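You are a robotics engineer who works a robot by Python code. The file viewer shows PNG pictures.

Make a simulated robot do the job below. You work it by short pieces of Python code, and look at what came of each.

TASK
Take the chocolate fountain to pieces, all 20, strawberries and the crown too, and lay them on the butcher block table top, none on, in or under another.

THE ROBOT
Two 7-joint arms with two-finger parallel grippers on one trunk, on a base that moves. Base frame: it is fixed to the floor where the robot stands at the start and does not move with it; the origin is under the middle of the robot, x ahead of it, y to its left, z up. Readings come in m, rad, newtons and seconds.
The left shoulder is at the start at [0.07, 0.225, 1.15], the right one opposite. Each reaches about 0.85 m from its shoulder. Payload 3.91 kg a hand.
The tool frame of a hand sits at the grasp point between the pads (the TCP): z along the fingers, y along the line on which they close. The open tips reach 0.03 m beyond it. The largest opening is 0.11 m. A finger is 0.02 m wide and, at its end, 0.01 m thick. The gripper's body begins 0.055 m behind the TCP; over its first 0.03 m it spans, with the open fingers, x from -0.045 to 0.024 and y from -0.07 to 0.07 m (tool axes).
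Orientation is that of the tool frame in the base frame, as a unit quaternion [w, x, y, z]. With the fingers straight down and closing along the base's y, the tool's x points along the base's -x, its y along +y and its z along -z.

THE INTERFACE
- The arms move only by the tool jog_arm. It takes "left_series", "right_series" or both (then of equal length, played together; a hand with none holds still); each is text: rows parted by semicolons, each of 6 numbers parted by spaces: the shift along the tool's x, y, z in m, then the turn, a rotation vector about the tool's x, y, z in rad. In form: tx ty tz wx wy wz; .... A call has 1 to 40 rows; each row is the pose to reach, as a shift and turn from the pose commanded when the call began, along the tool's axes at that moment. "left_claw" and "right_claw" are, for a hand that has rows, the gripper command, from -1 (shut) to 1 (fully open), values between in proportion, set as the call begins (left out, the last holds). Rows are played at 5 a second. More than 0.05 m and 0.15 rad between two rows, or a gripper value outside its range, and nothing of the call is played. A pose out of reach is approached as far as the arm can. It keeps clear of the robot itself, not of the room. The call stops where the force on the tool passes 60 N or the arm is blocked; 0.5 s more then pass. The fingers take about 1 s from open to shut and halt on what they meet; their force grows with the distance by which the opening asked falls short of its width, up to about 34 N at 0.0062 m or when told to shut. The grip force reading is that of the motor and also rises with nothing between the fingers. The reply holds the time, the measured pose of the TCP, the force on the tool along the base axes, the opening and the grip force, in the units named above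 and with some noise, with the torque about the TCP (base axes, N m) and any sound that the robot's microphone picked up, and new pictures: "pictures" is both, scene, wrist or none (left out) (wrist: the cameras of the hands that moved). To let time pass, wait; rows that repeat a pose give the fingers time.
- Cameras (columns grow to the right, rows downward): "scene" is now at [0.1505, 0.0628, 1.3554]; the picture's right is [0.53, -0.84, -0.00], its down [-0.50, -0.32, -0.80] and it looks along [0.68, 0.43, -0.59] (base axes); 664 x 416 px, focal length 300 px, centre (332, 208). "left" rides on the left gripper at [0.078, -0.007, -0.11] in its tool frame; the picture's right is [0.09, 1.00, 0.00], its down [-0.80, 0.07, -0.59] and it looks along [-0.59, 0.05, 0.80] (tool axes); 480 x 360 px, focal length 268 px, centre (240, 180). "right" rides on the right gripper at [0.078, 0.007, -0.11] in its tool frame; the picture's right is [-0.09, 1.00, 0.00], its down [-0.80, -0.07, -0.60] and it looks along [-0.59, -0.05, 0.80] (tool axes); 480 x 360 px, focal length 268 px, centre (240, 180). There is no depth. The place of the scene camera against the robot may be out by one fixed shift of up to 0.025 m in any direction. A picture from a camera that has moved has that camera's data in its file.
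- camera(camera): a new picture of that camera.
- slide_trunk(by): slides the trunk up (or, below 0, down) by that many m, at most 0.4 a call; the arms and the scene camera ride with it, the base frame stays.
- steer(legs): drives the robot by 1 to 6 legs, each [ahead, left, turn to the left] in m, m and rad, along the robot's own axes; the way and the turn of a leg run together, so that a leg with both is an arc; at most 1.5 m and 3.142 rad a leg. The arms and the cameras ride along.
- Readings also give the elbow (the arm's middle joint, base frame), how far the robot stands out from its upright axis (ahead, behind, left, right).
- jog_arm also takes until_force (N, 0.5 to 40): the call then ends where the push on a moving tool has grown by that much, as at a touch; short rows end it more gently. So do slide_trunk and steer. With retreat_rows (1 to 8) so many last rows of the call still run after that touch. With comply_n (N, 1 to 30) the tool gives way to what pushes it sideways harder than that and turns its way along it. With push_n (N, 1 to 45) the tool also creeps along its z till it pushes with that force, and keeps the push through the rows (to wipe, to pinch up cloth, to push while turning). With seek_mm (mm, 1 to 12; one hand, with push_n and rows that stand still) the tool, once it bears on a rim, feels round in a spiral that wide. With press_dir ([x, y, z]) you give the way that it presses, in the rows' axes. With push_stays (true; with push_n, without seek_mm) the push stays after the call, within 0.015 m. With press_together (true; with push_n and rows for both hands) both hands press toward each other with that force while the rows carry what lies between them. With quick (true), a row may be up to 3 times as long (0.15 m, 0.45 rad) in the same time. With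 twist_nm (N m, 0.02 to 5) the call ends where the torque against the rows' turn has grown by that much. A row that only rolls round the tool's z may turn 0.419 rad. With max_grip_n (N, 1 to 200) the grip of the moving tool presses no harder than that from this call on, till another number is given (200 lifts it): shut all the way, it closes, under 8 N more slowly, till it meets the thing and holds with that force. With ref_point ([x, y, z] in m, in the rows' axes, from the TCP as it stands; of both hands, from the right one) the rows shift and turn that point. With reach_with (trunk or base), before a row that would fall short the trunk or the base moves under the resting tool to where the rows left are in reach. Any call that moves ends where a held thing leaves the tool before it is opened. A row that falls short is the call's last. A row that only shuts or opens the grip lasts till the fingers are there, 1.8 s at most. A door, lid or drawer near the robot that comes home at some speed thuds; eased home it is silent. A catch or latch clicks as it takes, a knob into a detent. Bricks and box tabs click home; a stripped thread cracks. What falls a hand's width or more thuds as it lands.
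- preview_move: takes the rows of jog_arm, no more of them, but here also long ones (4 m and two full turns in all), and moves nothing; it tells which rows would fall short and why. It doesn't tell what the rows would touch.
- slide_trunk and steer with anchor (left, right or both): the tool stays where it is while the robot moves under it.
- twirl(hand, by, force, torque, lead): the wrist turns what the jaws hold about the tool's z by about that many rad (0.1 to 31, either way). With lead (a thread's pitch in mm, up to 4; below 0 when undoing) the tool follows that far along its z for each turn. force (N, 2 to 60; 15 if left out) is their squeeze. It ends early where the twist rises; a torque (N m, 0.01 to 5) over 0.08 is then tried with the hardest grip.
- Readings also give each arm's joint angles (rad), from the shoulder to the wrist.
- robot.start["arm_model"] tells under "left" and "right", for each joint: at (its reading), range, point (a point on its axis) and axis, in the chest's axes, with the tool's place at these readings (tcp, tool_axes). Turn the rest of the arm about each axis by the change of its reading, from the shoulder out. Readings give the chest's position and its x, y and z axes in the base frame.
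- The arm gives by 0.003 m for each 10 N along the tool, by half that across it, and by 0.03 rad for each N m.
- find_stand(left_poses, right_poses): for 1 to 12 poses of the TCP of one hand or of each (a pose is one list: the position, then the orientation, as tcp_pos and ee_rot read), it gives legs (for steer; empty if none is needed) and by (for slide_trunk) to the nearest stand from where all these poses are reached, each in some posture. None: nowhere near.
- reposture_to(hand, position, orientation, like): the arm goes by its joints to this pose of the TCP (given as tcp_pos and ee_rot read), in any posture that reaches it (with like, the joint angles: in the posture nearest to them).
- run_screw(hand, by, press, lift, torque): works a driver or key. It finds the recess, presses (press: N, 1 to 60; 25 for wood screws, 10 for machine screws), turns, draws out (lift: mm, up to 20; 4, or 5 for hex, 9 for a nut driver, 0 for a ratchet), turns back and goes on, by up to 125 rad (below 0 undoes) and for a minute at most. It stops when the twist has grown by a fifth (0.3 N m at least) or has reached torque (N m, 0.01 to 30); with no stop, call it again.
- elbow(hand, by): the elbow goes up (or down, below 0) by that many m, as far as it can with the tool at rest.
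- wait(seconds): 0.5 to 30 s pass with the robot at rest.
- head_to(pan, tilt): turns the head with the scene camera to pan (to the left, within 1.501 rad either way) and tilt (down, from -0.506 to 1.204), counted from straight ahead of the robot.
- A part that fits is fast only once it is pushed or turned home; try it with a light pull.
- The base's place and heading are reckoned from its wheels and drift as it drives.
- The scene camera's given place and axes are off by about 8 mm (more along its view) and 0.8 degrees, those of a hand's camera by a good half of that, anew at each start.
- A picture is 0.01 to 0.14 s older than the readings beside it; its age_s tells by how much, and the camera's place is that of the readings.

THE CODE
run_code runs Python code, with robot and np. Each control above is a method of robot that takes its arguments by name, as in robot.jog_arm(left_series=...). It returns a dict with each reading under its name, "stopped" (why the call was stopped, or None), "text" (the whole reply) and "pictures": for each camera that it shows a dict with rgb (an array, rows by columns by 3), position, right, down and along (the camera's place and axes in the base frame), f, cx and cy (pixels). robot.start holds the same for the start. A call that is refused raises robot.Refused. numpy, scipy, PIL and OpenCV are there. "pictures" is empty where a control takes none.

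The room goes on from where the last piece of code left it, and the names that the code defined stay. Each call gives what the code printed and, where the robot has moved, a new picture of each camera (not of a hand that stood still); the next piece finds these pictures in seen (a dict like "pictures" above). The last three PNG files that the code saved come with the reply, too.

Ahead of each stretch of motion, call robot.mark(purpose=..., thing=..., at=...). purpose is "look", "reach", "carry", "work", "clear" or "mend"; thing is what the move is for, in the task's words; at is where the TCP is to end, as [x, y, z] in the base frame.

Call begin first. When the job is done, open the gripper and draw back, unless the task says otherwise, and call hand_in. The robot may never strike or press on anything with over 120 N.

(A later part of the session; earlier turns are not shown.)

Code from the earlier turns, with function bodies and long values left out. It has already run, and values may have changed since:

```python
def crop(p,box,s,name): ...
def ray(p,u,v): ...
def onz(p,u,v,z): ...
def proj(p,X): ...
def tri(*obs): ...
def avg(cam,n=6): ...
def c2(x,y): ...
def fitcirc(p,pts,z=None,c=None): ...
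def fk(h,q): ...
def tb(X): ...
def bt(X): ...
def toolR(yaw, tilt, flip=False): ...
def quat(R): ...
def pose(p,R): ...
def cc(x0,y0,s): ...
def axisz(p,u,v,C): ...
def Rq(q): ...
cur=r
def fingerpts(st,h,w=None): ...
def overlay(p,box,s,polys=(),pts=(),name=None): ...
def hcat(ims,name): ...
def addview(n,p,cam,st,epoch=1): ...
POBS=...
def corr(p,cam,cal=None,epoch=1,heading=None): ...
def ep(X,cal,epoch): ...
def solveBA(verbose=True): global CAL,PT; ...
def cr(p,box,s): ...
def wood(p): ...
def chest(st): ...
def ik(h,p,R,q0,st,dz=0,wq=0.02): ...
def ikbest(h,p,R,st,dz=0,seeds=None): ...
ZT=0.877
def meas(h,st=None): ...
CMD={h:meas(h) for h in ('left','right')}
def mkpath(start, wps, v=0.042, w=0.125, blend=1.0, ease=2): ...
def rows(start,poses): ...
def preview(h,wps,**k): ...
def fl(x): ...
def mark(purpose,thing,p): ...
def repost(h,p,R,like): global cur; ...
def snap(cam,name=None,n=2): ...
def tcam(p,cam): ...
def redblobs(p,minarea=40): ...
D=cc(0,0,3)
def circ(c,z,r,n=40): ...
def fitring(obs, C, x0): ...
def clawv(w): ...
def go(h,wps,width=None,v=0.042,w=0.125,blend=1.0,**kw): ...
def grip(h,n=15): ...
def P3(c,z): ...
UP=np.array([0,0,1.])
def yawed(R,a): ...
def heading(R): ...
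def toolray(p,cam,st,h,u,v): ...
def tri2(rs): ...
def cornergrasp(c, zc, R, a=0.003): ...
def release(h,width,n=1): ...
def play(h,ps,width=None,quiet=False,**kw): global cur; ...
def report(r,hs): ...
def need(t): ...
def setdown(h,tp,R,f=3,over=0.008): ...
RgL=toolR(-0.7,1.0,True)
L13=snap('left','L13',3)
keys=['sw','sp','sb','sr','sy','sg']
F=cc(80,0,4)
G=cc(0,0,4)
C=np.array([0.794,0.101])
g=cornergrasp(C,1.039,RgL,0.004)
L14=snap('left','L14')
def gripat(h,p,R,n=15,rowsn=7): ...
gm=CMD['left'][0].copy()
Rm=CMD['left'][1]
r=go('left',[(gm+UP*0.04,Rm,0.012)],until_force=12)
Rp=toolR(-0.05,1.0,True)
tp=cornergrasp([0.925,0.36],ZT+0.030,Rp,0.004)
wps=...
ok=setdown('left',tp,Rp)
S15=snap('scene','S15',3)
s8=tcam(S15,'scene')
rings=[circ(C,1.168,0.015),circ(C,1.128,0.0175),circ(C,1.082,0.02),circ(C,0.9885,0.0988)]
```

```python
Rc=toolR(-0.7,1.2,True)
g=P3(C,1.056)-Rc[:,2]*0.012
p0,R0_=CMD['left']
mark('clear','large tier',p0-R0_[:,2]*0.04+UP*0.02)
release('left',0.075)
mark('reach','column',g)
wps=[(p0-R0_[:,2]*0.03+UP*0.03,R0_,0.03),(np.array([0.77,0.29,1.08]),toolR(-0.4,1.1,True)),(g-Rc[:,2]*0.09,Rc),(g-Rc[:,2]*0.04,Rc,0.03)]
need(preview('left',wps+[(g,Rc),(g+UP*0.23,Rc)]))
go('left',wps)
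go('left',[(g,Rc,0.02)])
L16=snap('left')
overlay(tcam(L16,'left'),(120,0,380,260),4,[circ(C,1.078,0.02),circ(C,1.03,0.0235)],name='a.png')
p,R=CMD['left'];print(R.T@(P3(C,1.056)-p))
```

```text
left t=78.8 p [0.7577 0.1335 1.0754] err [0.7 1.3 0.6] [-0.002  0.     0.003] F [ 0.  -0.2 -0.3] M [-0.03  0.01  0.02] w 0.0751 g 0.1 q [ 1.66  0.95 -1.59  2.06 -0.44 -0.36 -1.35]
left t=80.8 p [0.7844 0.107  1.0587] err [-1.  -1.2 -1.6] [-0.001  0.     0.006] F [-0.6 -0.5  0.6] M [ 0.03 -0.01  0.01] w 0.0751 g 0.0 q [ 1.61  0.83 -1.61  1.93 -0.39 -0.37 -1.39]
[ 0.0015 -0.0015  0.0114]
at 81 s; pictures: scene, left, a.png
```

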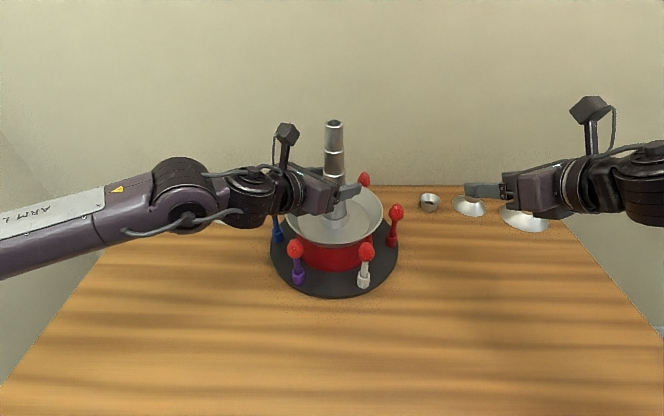

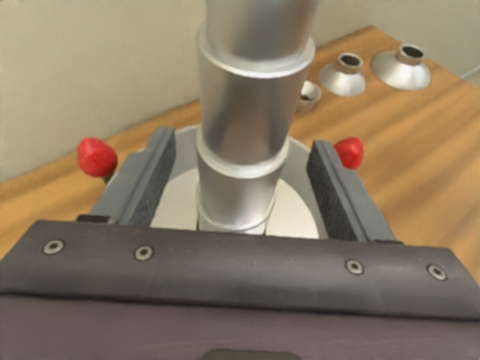

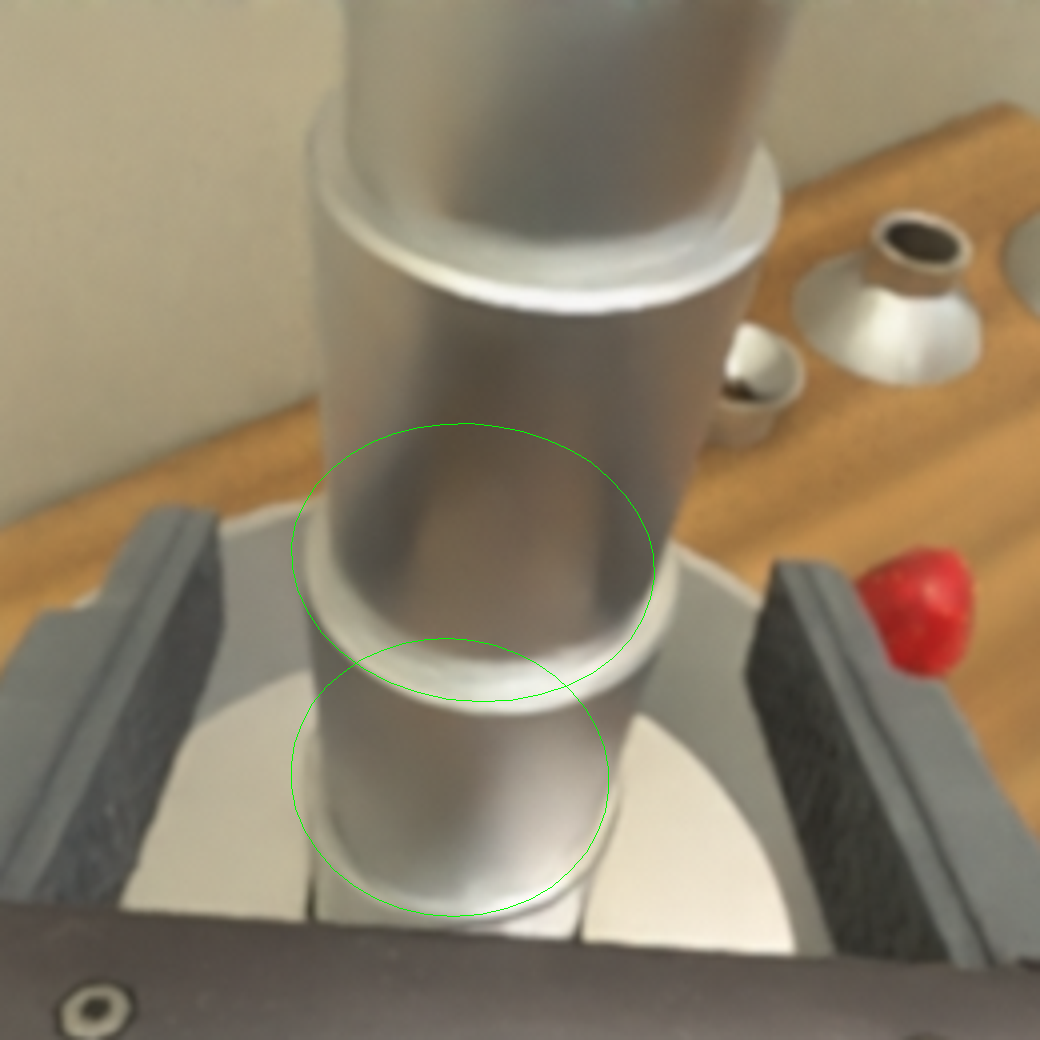

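```python
mark('work','column',g+UP*0.22)
r=grip('left',28)
gm=CMD['left'][0].copy();Rm=CMD['left'][1];gcol=gm.copy()
r=go('left',[(gm+UP*0.012,Rm,0.004)],until_force=15)
S17=snap('scene',None,3);s8=tcam(S17,'scene')
rings=[circ(C,1.168,0.015),circ(C,0.9885,0.0988)]
hcat([overlay(s8,(280,105,390,275),6,rings),overlay(tcam(S15,'scene'),(280,105,390,275),6,rings)],'a.png')
```

```text
left t=82.6 p [0.7843 0.1072 1.0592] err [-0.1  0.2  0.5] [ 0.005 -0.001 -0.011] F [0.1 1.2 0.5] M [ 0.04 -0.01  0.  ] w 0.0413 g 26.7 q [ 1.62  0.83 -1.61  1.93 -0.39 -0.36 -1.4 ]
left t=83.9 p [0.7842 0.108  1.0702] err [-0.1  0.8 -1. ] [-0.002 -0.    -0.001] F [ 0.3 -0.1 -1.2] M [0.03 0.02 0.  ] w 0.0413 g 27.1 q [ 1.64  0.83 -1.59  1.94 -0.43 -0.35 -1.38]
at 84 s; pictures: scene, left, a.png
```

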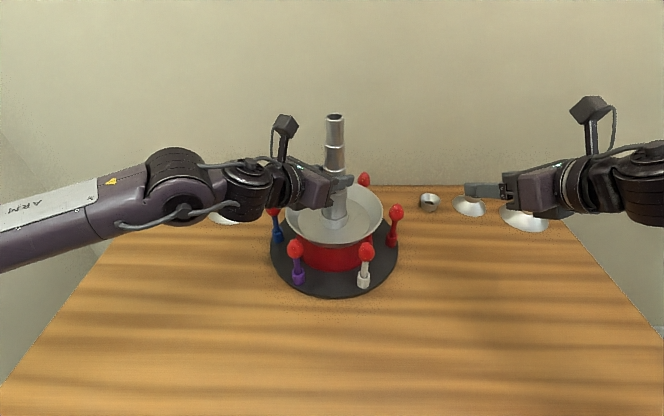

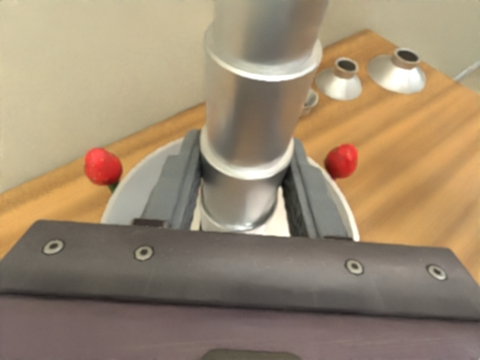

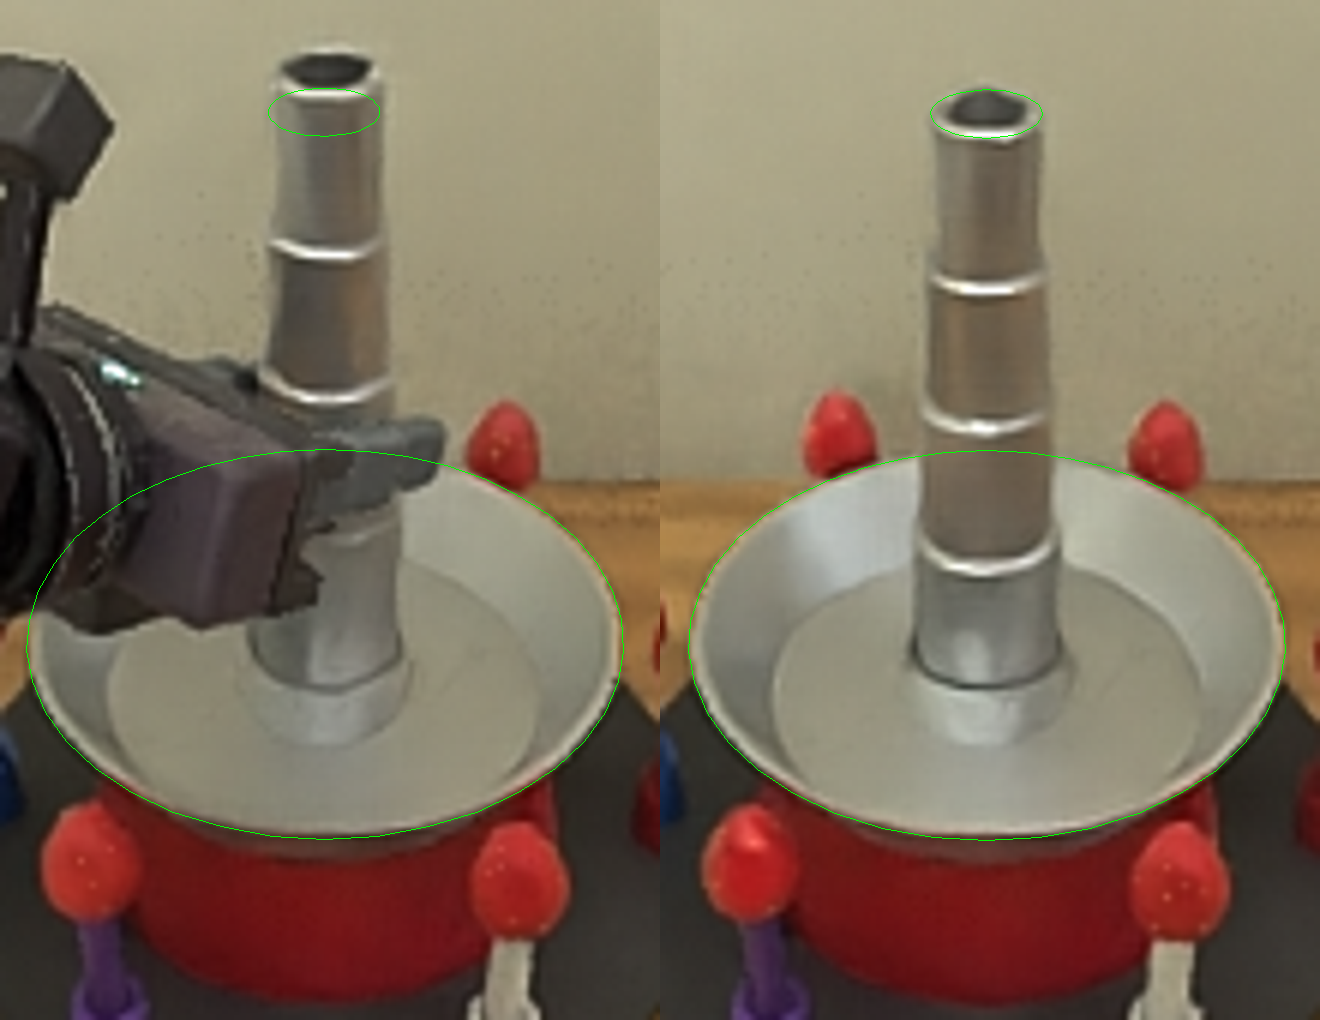

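```python
r=go('left',[(gcol+UP*0.115,Rc,0.018)])
S18=snap('scene',None,3);s8=tcam(S18,'scene')
overlay(s8,(280,125,390,275),7,[],name='a.png')
```

```text
left t=85.8 p [0.7862 0.1075 1.1749] err [1.9 0.3 0.7] [-0.001  0.004  0.002] F [-0.7 -0.3 -1.8] M [-0.    0.02  0.  ] w 0.0413 g 26.6 q [ 1.82  0.78 -1.47  1.87 -0.68 -0.24 -1.19]
at 86 s; pictures: scene, left, a.png
```

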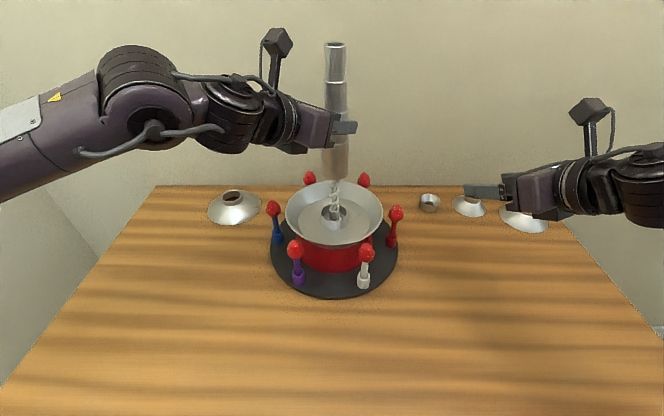

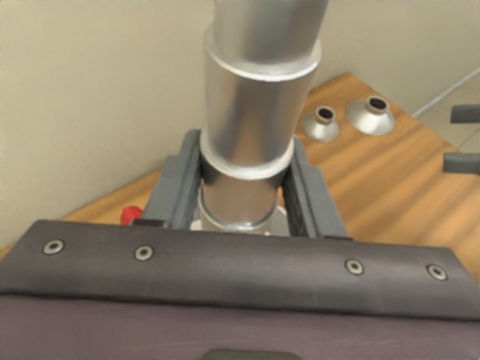

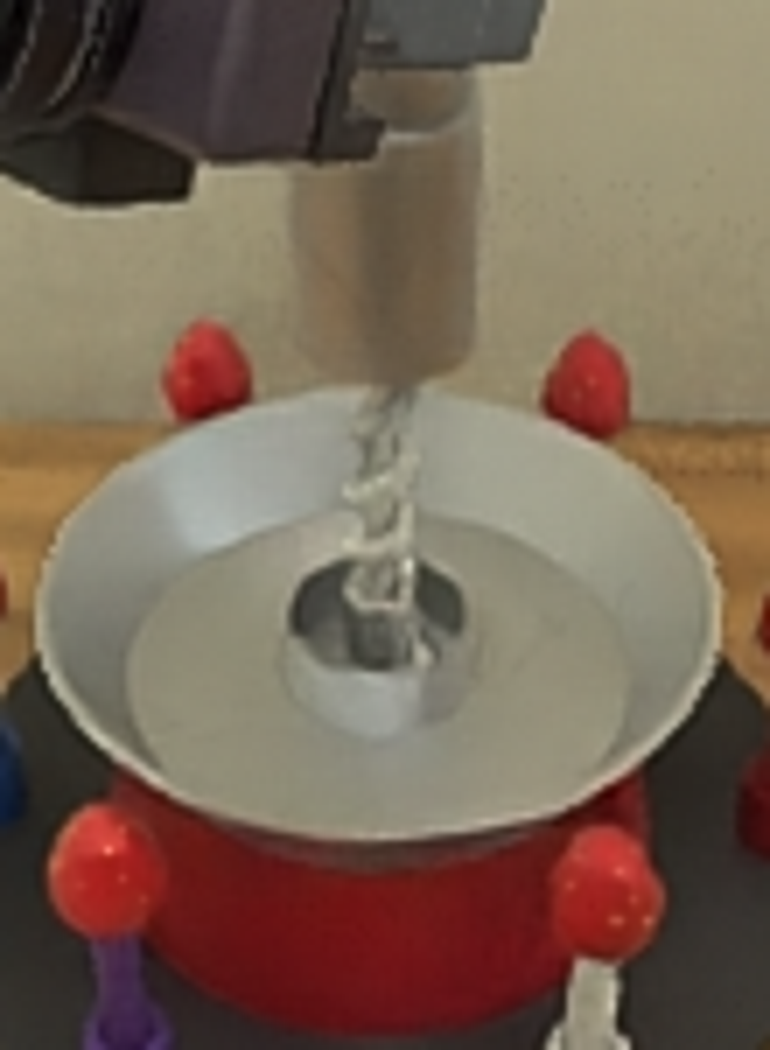

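```python
H=cc(280,125,7)
zb,rb=fitring([(s8,[H(385,386),H(297,345),H(473,345)])],C,[1.07,0.0235])[0];print(zb,rb)
off=CMD['left'][0][2]-zb;print(off)
Rp=toolR(0.2,1.2,True)
tp=P3([0.895,0.525],ZT+off)-Rp[:,2]*0.012;tp[2]=ZT+off
wps=[(gcol+UP*0.20,Rc,0.022),(gcol+UP*0.25,Rc,0.03),(np.array([0.80,0.27,1.30]),toolR(-0.35,1.2,True)),(tp+[-0.02,-0.02,0.16],Rp),(tp+UP*0.012,Rp,0.03)]
need(preview('left',wps))
mark('carry','column',tp)
go('left',wps)
ok=setdown('left',tp,Rp,over=0.01);print(ok)
S19=snap('scene','S19',4);s8=tcam(S19,'scene')
hcat([overlay(s8,(300,110,370,240),8,[]),overlay(s8,(90,110,220,240),8,[])],'a.png')
```

```text
1.0757 0.0235
0.09919999999999995
left t=91.8 p [0.8846 0.5221 0.9887] err [ 0.5 -0.7  0.5] [-0.003 -0.004  0.001] F [ 0.7  0.2 -1.6] M [-0.01  0.04 -0.03] w 0.0413 g 27.0 q [ 1.56  1.2  -1.77  1.58 -0.22 -0.54 -1.34]
left t=93.1 p [0.8831 0.5221 0.9807] err [-0.9 -0.7 14.5] [-0.004 -0.002  0.003] F [ 0.1 -0.  -1. ] M [0.03 0.01 0.  ] w 0.0413 g 27.0 q [ 1.55  1.2  -1.77  1.58 -0.2  -0.53 -1.35]
  >> stopped in row 4 (left hand): the force on the tool changed by as much as was asked; the commanded pose now lies on the row's line, as far along as the tool got
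True
at 93 s; pictures: scene, left, a.png
```

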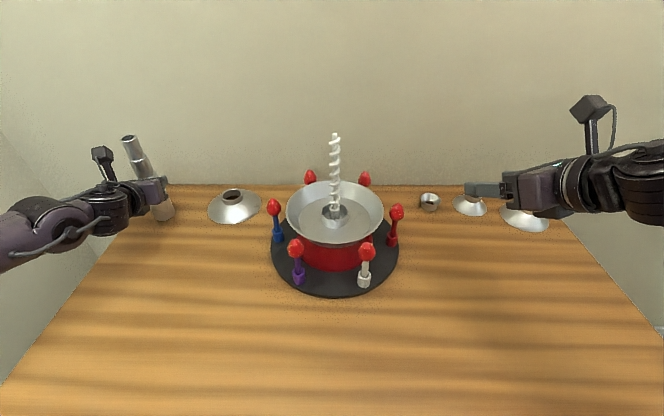

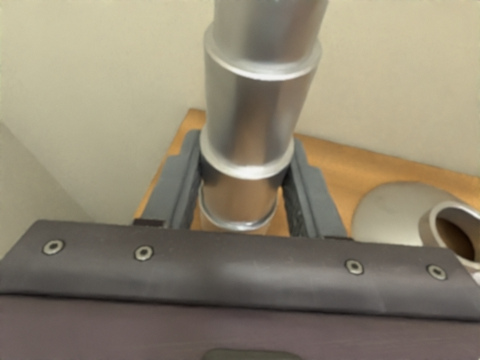

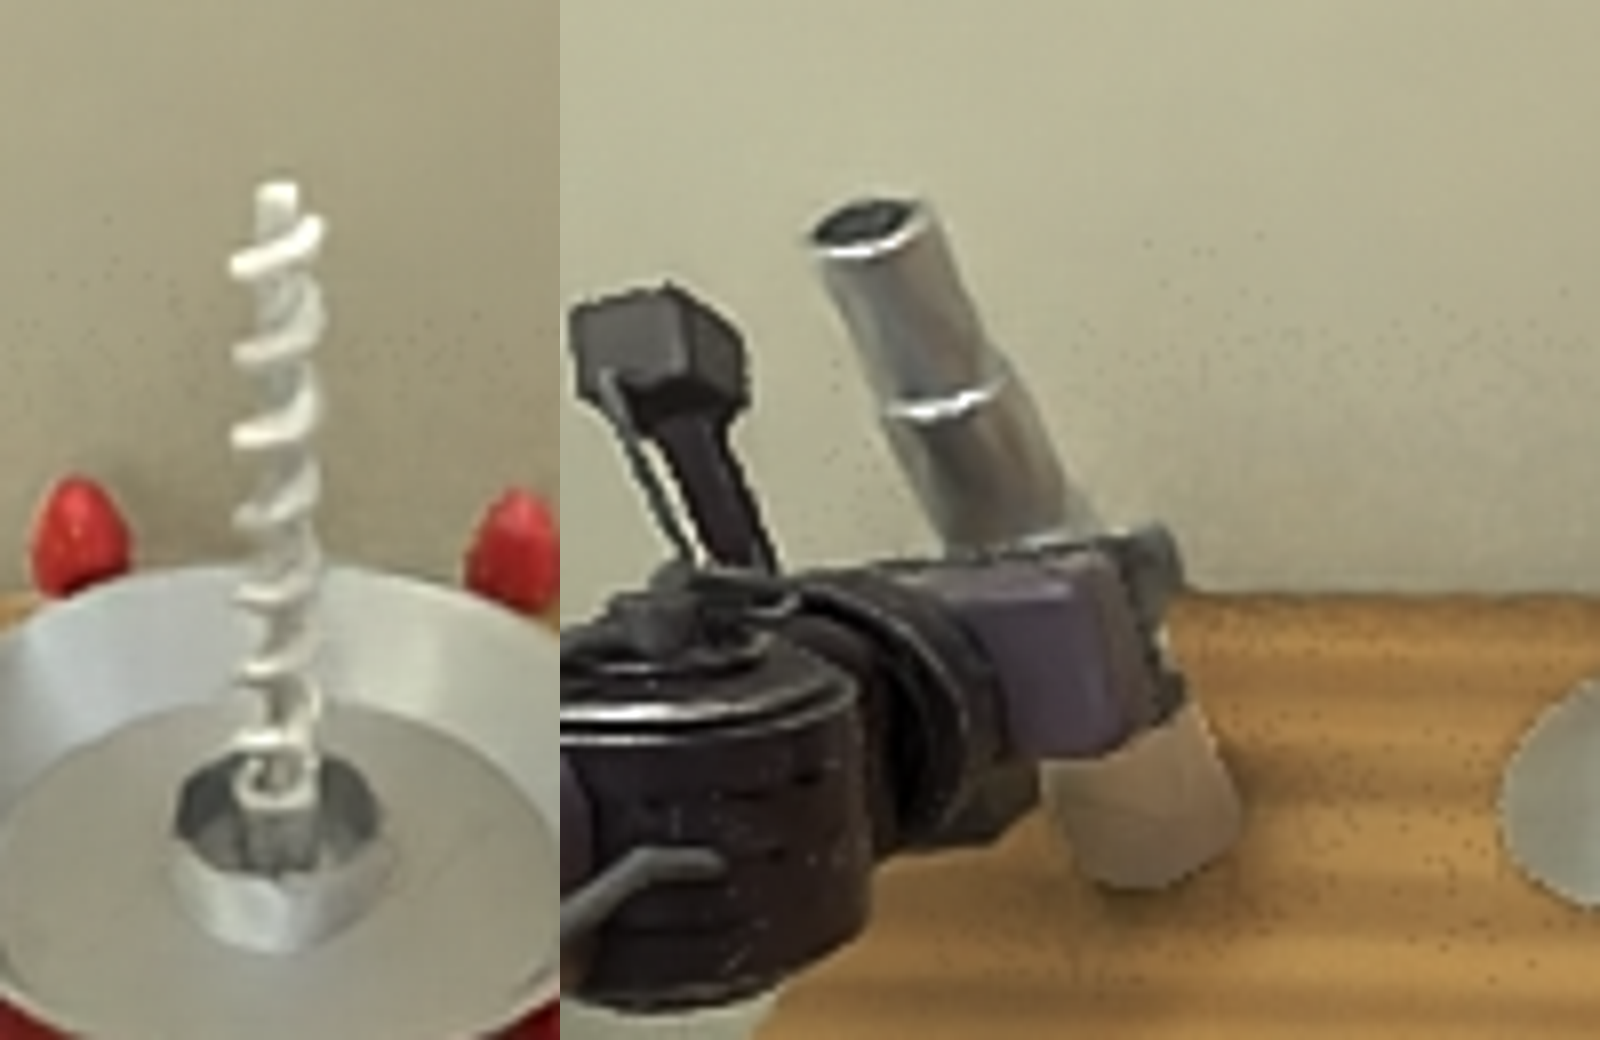

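```python
p,R=CMD['left'];cc_=(p+R[:,2]*0.0114)[:2];print(cc_)
hcat([overlay(s8,(300,110,370,240),8,[circ(C,1.14,0.004),circ(C,1.13,0.0095),circ(C,0.985,0.009),circ(C,0.974,0.029),circ(C,0.956,0.029)]),overlay(s8,(90,110,220,240),8,[circ(cc_,ZT,0.0235),circ(cc_,ZT+0.2125,0.015)])],'a.png')
```

```text
[0.8935 0.5242]
at 93 s; pictures: a.png
```

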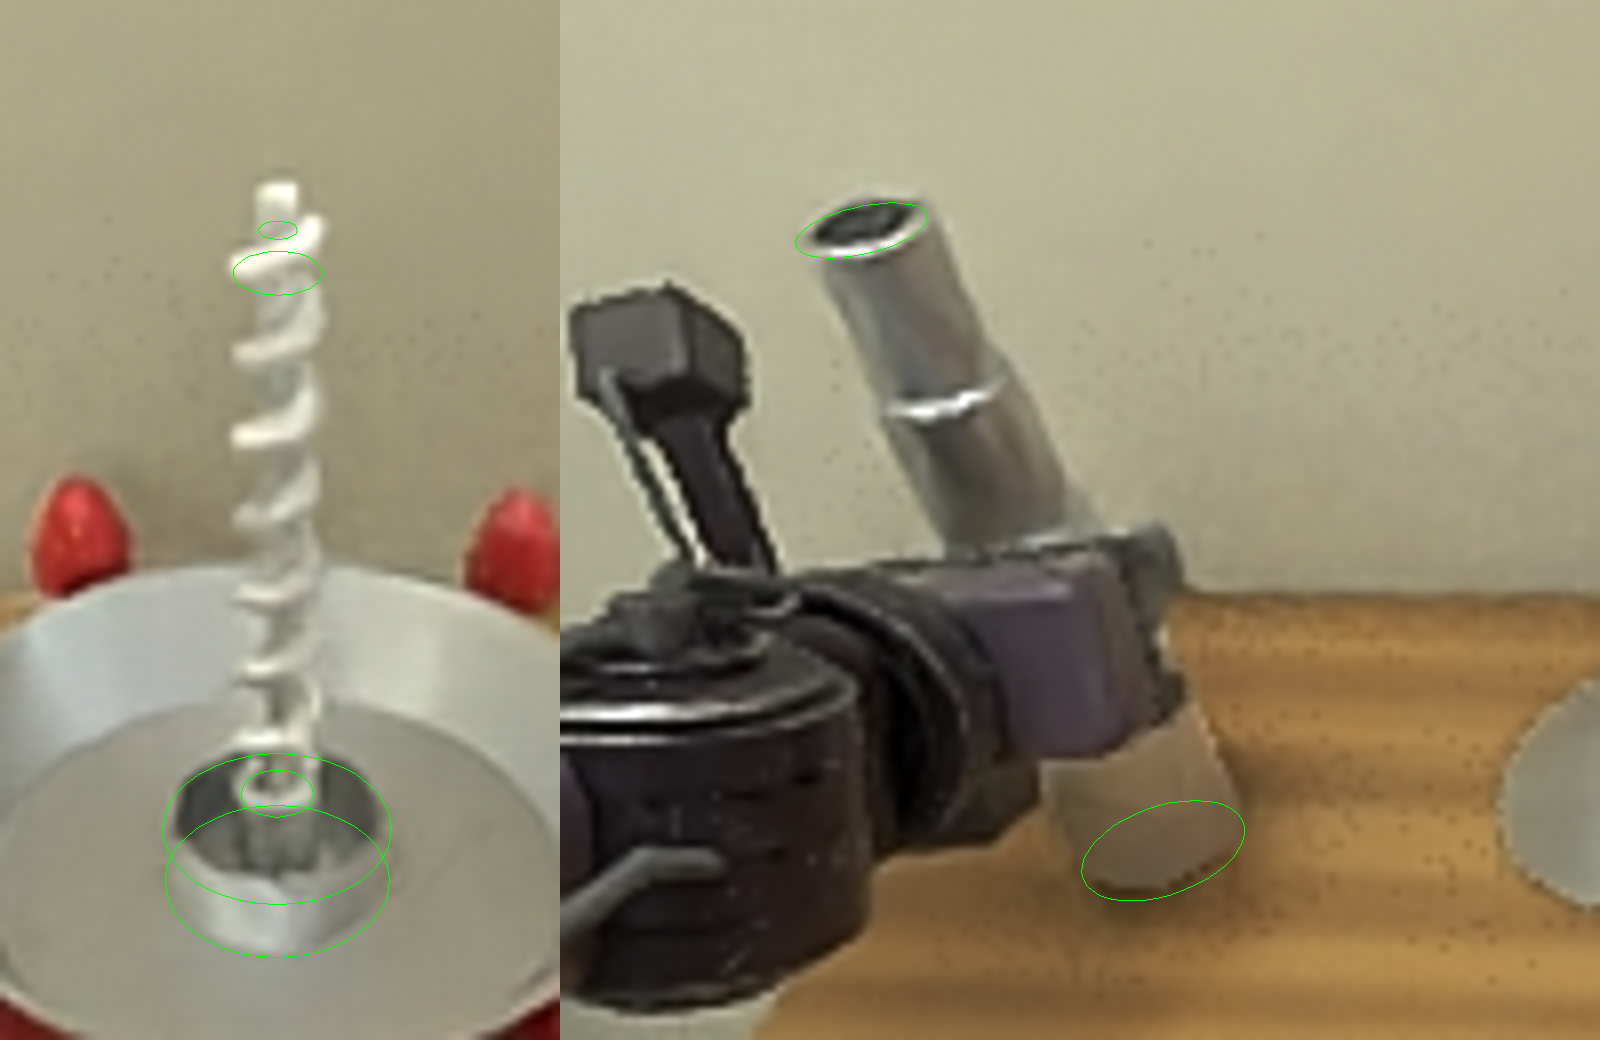

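```python
p0,R0_=CMD['left']
wait_l=np.array([0.74,0.36,1.08])
mark('clear','column',wait_l)
release('left',0.08)
wps=[(p0-R0_[:,2]*0.07,R0_,0.028),(wait_l,toolR(-0.35,0.9,True))]
need(preview('left',wps))
go('left',wps)
qr=np.array(cur['right_joint angles'])
for dz in (0,0.08):
  for tg in (1.0,1.3):
    qg=ik('right',[0.775,0.085,1.075],toolR(0.7,tg,True),qr,cur,dz)[0]
    print('dz',dz,'tg',tg,np.round(qg,2))
    for pos in ([0.60,-0.22,0.905],[0.72,-0.25,0.905]):
      for psi in (0,0.7,1.2,1.57,2.1,-1.0,-1.57,-2.1):
        q0=qg.copy();q0[6]=np.clip(q0[6]-(psi-0.3),-2.9,2.9)
        q,e,er,m,pts=ik('right',pos,toolR(psi,tg-np.pi/2,True),q0,cur,dz,wq=0.005)
        print('  ',pos[:2],psi,np.round(q,2),'OK' if e<0.002 and er<0.02 else 'no',round(m,2))
```

```text
left t=97.0 p [0.7387 0.3596 1.0795] err [-1.3 -0.4 -0.5] [0.002 0.005 0.002] F [0.1 0.2 0. ] M [ 0.01 -0.   -0.03] w 0.0805 g 0.0 q [ 1.84  1.35 -1.52  2.07 -0.98 -0.14 -1.2 ]
dz 0 tg 1.0 [ 1.8   0.75 -1.63  1.88 -0.71 -0.24 -1.17]
   [0.6, -0.22] 0 [ 2.09  0.57 -2.57  1.5  -1.46  0.86 -1.04] OK 0.0
   [0.6, -0.22] 0.7 [ 2.14  0.44 -2.57  1.67 -1.44  0.6  -1.46] OK 0.0
   [0.6, -0.22] 1.2 [ 2.21  0.43 -2.57  1.87 -1.37  0.36 -1.69] OK 0.0
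   [0.6, -0.22] 1.57 [ 2.26  0.47 -2.56  2.03 -1.34  0.15 -1.89] OK 0.01
   [0.6, -0.22] 2.1 [ 2.28  0.69 -2.5   2.24 -1.34 -0.22 -2.31] OK 0.06
   [0.6, -0.22] -1.0 [ 2.08  1.09 -2.32  1.63 -1.33  0.78 -0.1 ] OK 0.14
   [0.6, -0.22] -1.57 [ 1.74  1.44 -1.81  1.84 -1.25  0.52  0.47] OK 0.22
   [0.6, -0.22] -2.1 [ 0.85  1.66 -0.98  2.09 -0.95  0.3   1.05] OK 0.42
   [0.72, -0.25] 0 [ 1.92  0.41 -2.57  0.98 -1.47  0.9  -1.29] no 0.0
   [0.72, -0.25] 0.7 [ 1.95  0.32 -2.57  1.12 -1.47  0.61 -1.79] no 0.0
   [0.72, -0.25] 1.2 [ 1.99  0.29 -2.57  1.24 -1.45  0.42 -2.1 ] OK 0.0
   [0.72, -0.25] 1.57 [ 2.07  0.4  -2.52  1.48 -1.36  0.18 -2.27] OK 0.05
   [0.72, -0.25] 2.1 [ 2.09  0.68 -2.38  1.75 -1.3  -0.2  -2.69] OK 0.17
   [0.72, -0.25] -1.0 [ 1.86  0.54 -2.57  0.84 -1.38  1.27 -0.48] OK 0.0
   [0.72, -0.25] -1.57 [ 1.85  1.01 -2.09  1.26 -1.17  0.77  0.33] OK 0.29
   [0.72, -0.25] -2.1 [ 1.6   1.28 -1.68  1.57 -1.05  0.38  0.91] OK 0.42
dz 0 tg 1.3 [ 1.62  0.87 -1.65  1.99 -0.25 -0.4  -1.44]
   [0.6, -0.22] 0 [ 2.21  0.86 -2.44  1.79 -1.35  0.51 -0.82] OK 0.12
   [0.6, -0.22] 0.7 [ 2.24  0.77 -2.46  1.87 -1.35  0.39 -1.39] OK 0.1
   [0.6, -0.22] 1.2 [ 2.26  0.79 -2.45  1.97 -1.34  0.24 -1.79] OK 0.11
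   [0.6, -0.22] 1.57 [ 2.27  0.84 -2.43  2.05 -1.34  0.12 -2.11] OK 0.12
   [0.6, -0.22] 2.1 [ 2.26  0.99 -2.37  2.14 -1.35 -0.04 -2.64] OK 0.12
   [0.6, -0.22] -1.0 [ 2.14  1.15 -2.25  1.84 -1.34  0.44  0.07] OK 0.13
   [0.6, -0.22] -1.57 [ 2.01  1.32 -2.05  1.94 -1.32  0.3   0.63] OK 0.14
   [0.6, -0.22] -2.1 [ 1.85  1.43 -1.85  2.06 -1.3   0.14  1.18] OK 0.17
   [0.72, -0.25] 0 [ 1.99  0.5  -2.52  1.12 -1.35  0.77 -1.15] OK 0.05
   [0.72, -0.25] 0.7 [ 2.03  0.5  -2.49  1.24 -1.35  0.57 -1.72] OK 0.08
   [0.72, -0.25] 1.2 [ 2.06  0.57 -2.43  1.38 -1.33  0.37 -2.11] OK 0.13
   [0.72, -0.25] 1.57 [ 2.08  0.65 -2.38  1.49 -1.31  0.23 -2.42] OK 0.16
   [0.72, -0.25] 2.1 [ 2.1   0.78 -2.34  1.63 -1.24  0.08 -2.91] OK 0.1
   [0.72, -0.25] -1.0 [ 1.98  0.75 -2.33  1.22 -1.28  0.7  -0.16] OK 0.19
   [0.72, -0.25] -1.57 [ 1.95  0.94 -2.15  1.38 -1.23  0.51  0.44] OK 0.23
   [0.72, -0.25] -2.1 [ 1.9   1.08 -2.01  1.53 -1.2   0.31  1.01] OK 0.27
dz 0.08 tg 1.0 [ 1.61  0.76 -1.67  1.88 -0.54 -0.35 -1.33]
   [0.6, -0.22] 0 [ 1.88  0.57 -2.51  1.42 -1.34  0.75 -0.99] OK 0.05
   [0.6, -0.22] 0.7 [ 1.93  0.44 -2.54  1.58 -1.35  0.48 -1.4 ] OK 0.02
   [0.6, -0.22] 1.2 [ 1.96  0.44 -2.52  1.77 -1.34  0.2  -1.65] OK 0.04
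   [0.6, -0.22] 1.57 [ 1.98  0.49 -2.5   1.92 -1.33 -0.04 -1.86] OK 0.06
   [0.6, -0.22] 2.1 [ 1.95  0.71 -2.43  2.11 -1.32 -0.45 -2.31] OK 0.13
   [0.6, -0.22] -1.0 [ 1.75  1.08 -2.14  1.54 -1.24  0.66 -0.14] OK 0.23
   [0.6, -0.22] -1.57 [ 1.36  1.39 -1.65  1.76 -1.08  0.44  0.4 ] OK 0.39
   [0.6, -0.22] -2.1 [ 0.9   1.58 -1.27  2.   -0.77  0.2   0.94] OK 0.52
   [0.72, -0.25] 0 [ 1.66  0.31 -2.57  0.72 -1.47  0.92 -1.37] no 0.0
   [0.72, -0.25] 0.7 [ 1.7   0.23 -2.57  0.85 -1.47  0.62 -1.84] no 0.0
   [0.72, -0.25] 1.2 [ 1.78  0.29 -2.51  1.13 -1.39  0.31 -2.06] OK 0.05
   [0.72, -0.25] 1.57 [ 1.83  0.43 -2.42  1.37 -1.34  0.02 -2.26] OK 0.12
   [0.72, -0.25] 2.1 [ 1.82  0.7  -2.28  1.64 -1.24 -0.37 -2.72] OK 0.22
   [0.72, -0.25] -1.0 [ 1.68  0.55 -2.5   0.79 -1.16  1.2  -0.34] OK 0.07
   [0.72, -0.25] -1.57 [ 1.58  0.98 -1.94  1.16 -1.09  0.7   0.27] OK 0.38
   [0.72, -0.25] -2.1 [ 1.28  1.23 -1.53  1.49 -0.92  0.32  0.83] OK 0.54
dz 0.08 tg 1.3 [ 1.43  0.85 -1.71  1.94 -0.02 -0.41 -1.65]
   [0.6, -0.22] 0 [ 1.91  0.89 -2.29  1.71 -1.29  0.33 -0.84] OK 0.17
   [0.6, -0.22] 0.7 [ 1.94  0.81 -2.34  1.79 -1.31  0.2  -1.4 ] OK 0.16
   [0.6, -0.22] 1.2 [ 1.95  0.82 -2.34  1.88 -1.31  0.04 -1.8 ] OK 0.16
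   [0.6, -0.22] 1.57 [ 1.94  0.88 -2.31  1.95 -1.3  -0.09 -2.13] OK 0.17
   [0.6, -0.22] 2.1 [ 1.9   1.02 -2.23  2.05 -1.28 -0.26 -2.68] OK 0.19
   [0.6, -0.22] -1.0 [ 1.77  1.16 -2.07  1.77 -1.24  0.29  0.03] OK 0.22
   [0.6, -0.22] -1.57 [ 1.59  1.31 -1.84  1.87 -1.19  0.16  0.56] OK 0.28
   [0.6, -0.22] -2.1 [ 1.4   1.4  -1.64  1.98 -1.12  0.    1.09] OK 0.34
   [0.72, -0.25] 0 [ 1.77  0.53 -2.38  1.03 -1.3   0.63 -1.15] OK 0.16
   [0.72, -0.25] 0.7 [ 1.8   0.53 -2.36  1.15 -1.31  0.42 -1.72] OK 0.16
   [0.72, -0.25] 1.2 [ 1.82  0.6  -2.31  1.3  -1.29  0.22 -2.12] OK 0.18
   [0.72, -0.25] 1.57 [ 1.83  0.67 -2.26  1.41 -1.26  0.07 -2.43] OK 0.21
   [0.72, -0.25] 2.1 [ 1.86  0.79 -2.26  1.56 -1.15 -0.06 -2.92] OK 0.08
   [0.72, -0.25] -1.0 [ 1.74  0.77 -2.18  1.14 -1.22  0.58 -0.19] OK 0.25
   [0.72, -0.25] -1.57 [ 1.67  0.95 -1.99  1.3  -1.15  0.4   0.4 ] OK 0.31
   [0.72, -0.25] -2.1 [ 1.58  1.07 -1.83  1.46 -1.1   0.19  0.95] OK 0.37
at 97 s; pictures: scene, left
```

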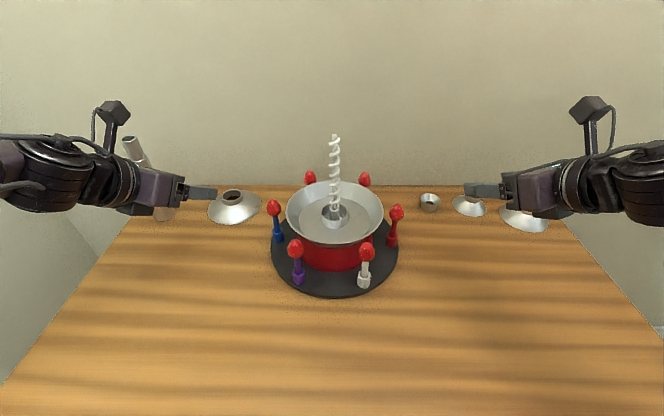

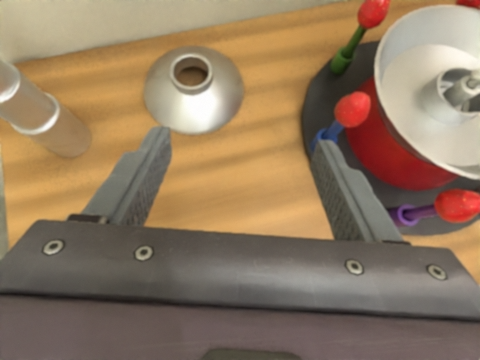

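```python
L20=snap('left','L20')
tg=1.35
Ra=toolR(0.7,tg,True)
g=P3(C,1.068)-Ra[:,2]*0.021
Rl=toolR(-1.3,tg-np.pi/2,True)
tp=P3([0.62,-0.29],ZT+0.0095)-Rl[:,2]*0.021
app=[(g-Ra[:,2]*0.09+UP*0.01,Ra),(g-Ra[:,2]*0.035,Ra,0.03)]
print(preview('right',app+[(g,Ra),(g+UP*0.07,Ra),(np.array([0.70,-0.10,1.14]),toolR(0.1,0.9,True)),(tp+UP*0.10,Rl),(tp,Rl)]))
mark('reach','auger',g)
go('right',app,width=0.05)
R21=snap('right','R21')
ax=np.array([P3(C,0.985),P3(C,1.149)])
overlay(tcam(R21,'right'),(120,0,380,260),4,[ax,circ(C,0.974,0.029),circ(C,0.9885,0.0988)],name='a.png')
```

```text
every row is in reach
right t=100.0 p [0.753  0.0651 1.0817] err [ 0.8 -0.7  1.4] [-0.004 -0.004 -0.002] F [-0.9  0.5  0.3] M [-0.   -0.01  0.02] w 0.0501 g 0.1 q [ 1.81  0.96 -1.89  2.11 -0.09 -0.41 -1.42]
at 100 s; pictures: scene, right, a.png
```

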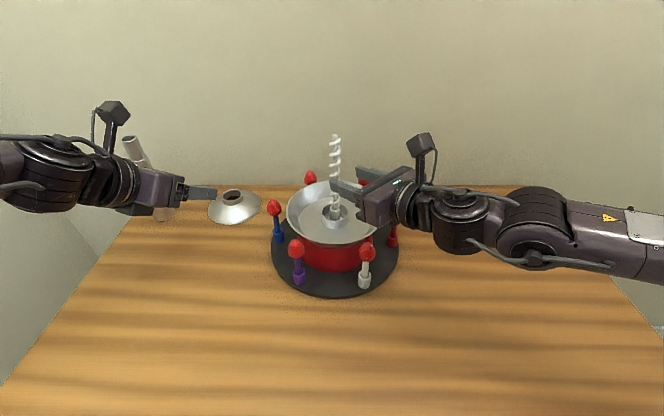

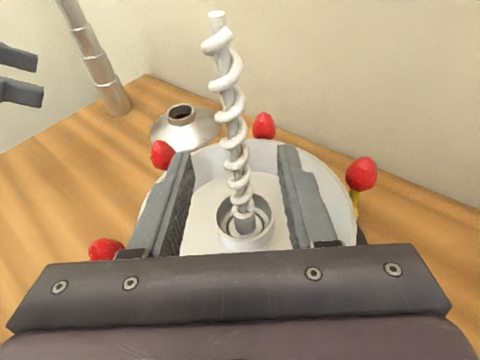

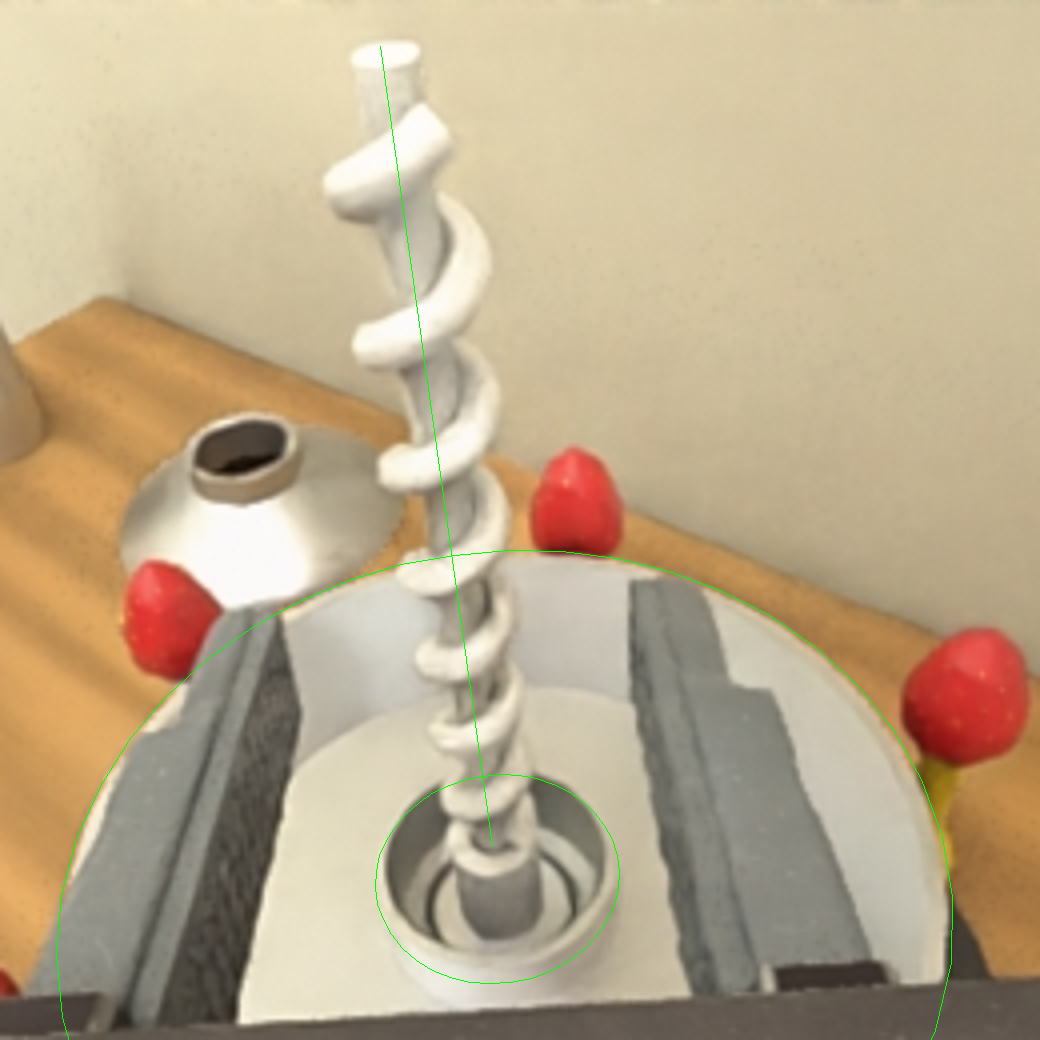

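```python
go('right',[(g,Ra,0.02)])
mark('work','auger',g+UP*0.06)
r=grip('right',15)
gm=CMD['right'][0].copy();Rm=CMD['right'][1];gaug=gm.copy()
r=go('right',[(gm+UP*0.035,Rm,0.008)],until_force=12)
S22=snap('scene',None,3);R22=snap('right')
hcat([overlay(tcam(S22,'scene'),(290,90,380,250),6,[ax]),overlay(tcam(R22,'right'),(160,0,320,260),4,[ax])],'a.png')
```

```text
right t=101.3 p [0.7783 0.0887 1.0728] err [-0.   0.9  0.2] [ 0.005 -0.003 -0.   ] F [-0.8  0.2  0.1] M [-0.05  0.    0.01] w 0.0501 g 0.0 q [ 1.8   0.84 -1.91  2.   -0.05 -0.41 -1.4 ]
right t=103.5 p [0.7785 0.0891 1.0726] err [ 0.2  0.4 -0.2] [0.003 0.001 0.006] F [0.9 0.  0.8] M [ 0.04 -0.08 -0.01] w 0.0193 g 13.3 q [ 1.79  0.85 -1.9   2.   -0.05 -0.4  -1.4 ]
right t=105.7 p [0.7772 0.0904 1.1074] err [-1.3  1.3 -0.2] [-0.003  0.002  0.   ] F [ 0.8 -0.5 -1.4] M [0.02 0.   0.01] w 0.0193 g 13.5 q [ 1.85  0.86 -1.85  2.   -0.16 -0.38 -1.32]
at 106 s; pictures: scene, right, a.png
```

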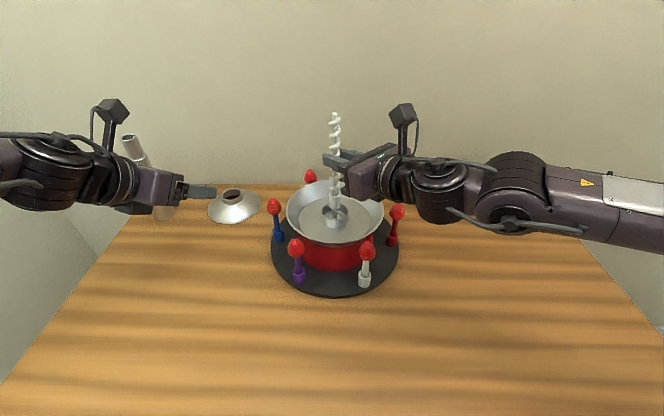

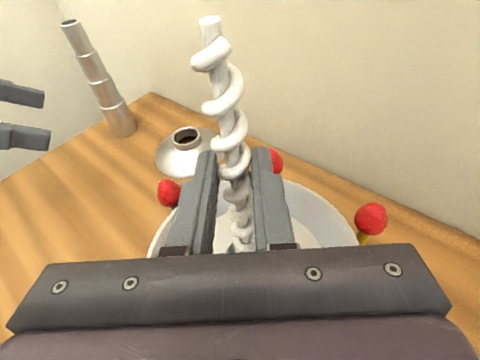

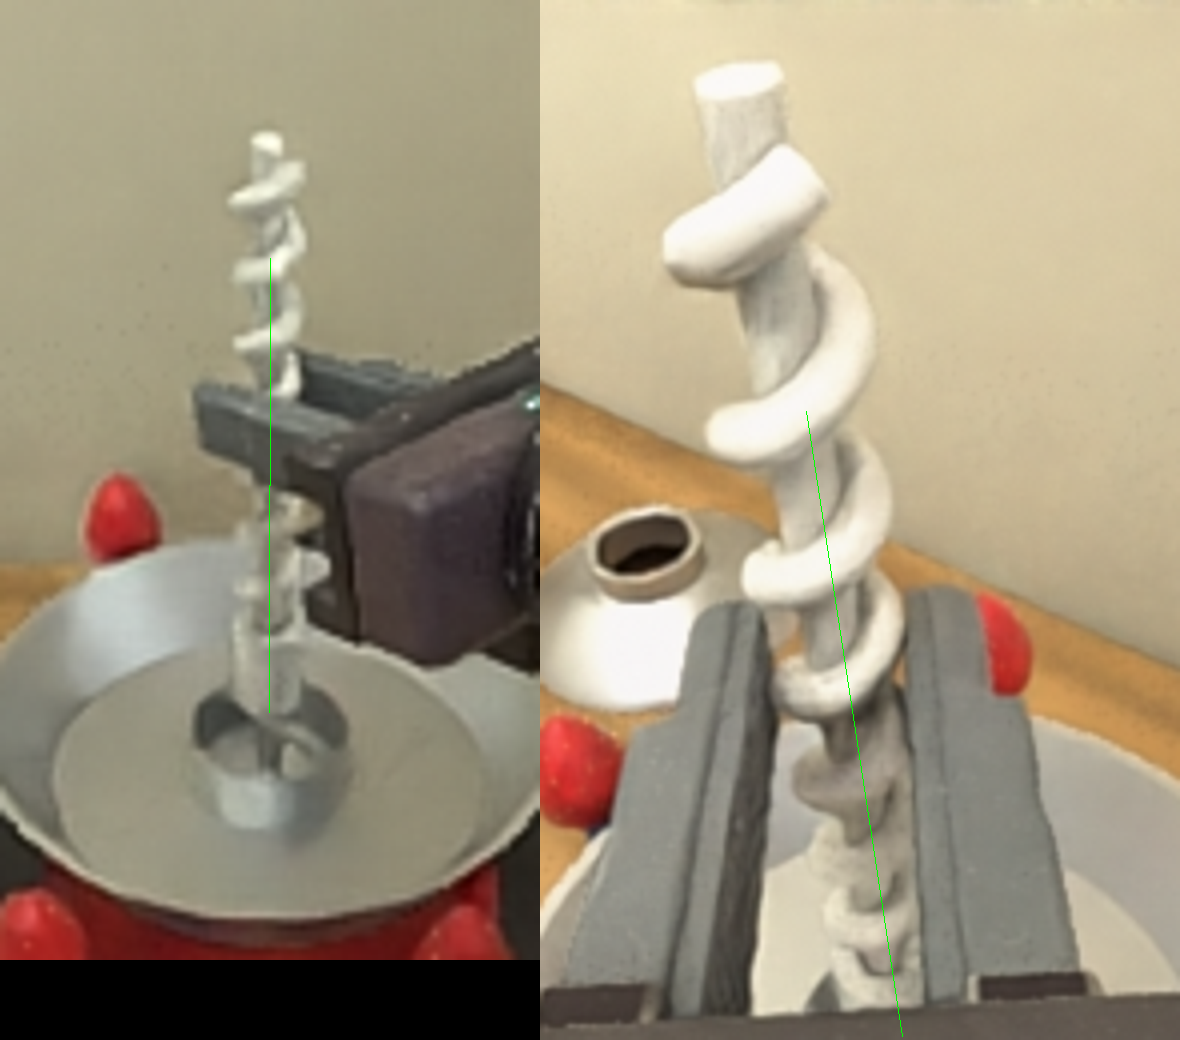

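```python
wps=[(gaug+UP*0.095,Ra,0.03),(np.array([0.71,-0.08,1.16]),toolR(0.2,0.95,True)),(tp+UP*0.09,Rl),(tp+UP*0.012,Rl,0.03)]
need(preview('right',wps))
mark('carry','auger',tp)
go('right',wps)
ok=setdown('right',tp,Rl,f=2.5);print(ok,tp)
S23=snap('scene',None,3)
hcat([cr(S23,(280,165,390,275),6),cr(S23,(480,250,664,400),5)],'a.png')
```

```text
right t=112.2 p [ 0.6213 -0.2952  0.9186] err [ 0.1 -0.8 -0.4] [ 0.    -0.006  0.001] F [-0.8  0.5  0.8] M [0.   0.01 0.  ] w 0.0193 g 13.2 q [ 2.33  1.22 -2.44  1.71 -1.35  0.44  0.15]
right t=113.5 p [ 0.6223 -0.2947  0.9103] err [ 1.  -0.2 11.3] [ 0.003 -0.006  0.001] F [ 0.4  0.2 -0.7] M [-0.02 -0.02  0.01] w 0.0193 g 13.4 q [ 2.31  1.22 -2.43  1.71 -1.34  0.43  0.15]
  >> stopped in row 4 (right hand): the force on the tool changed by as much as was asked; the commanded pose now lies on the row's line, as far along as the tool got
True [ 0.6212 -0.2944  0.907 ]
at 113 s; pictures: scene, right, a.png
```

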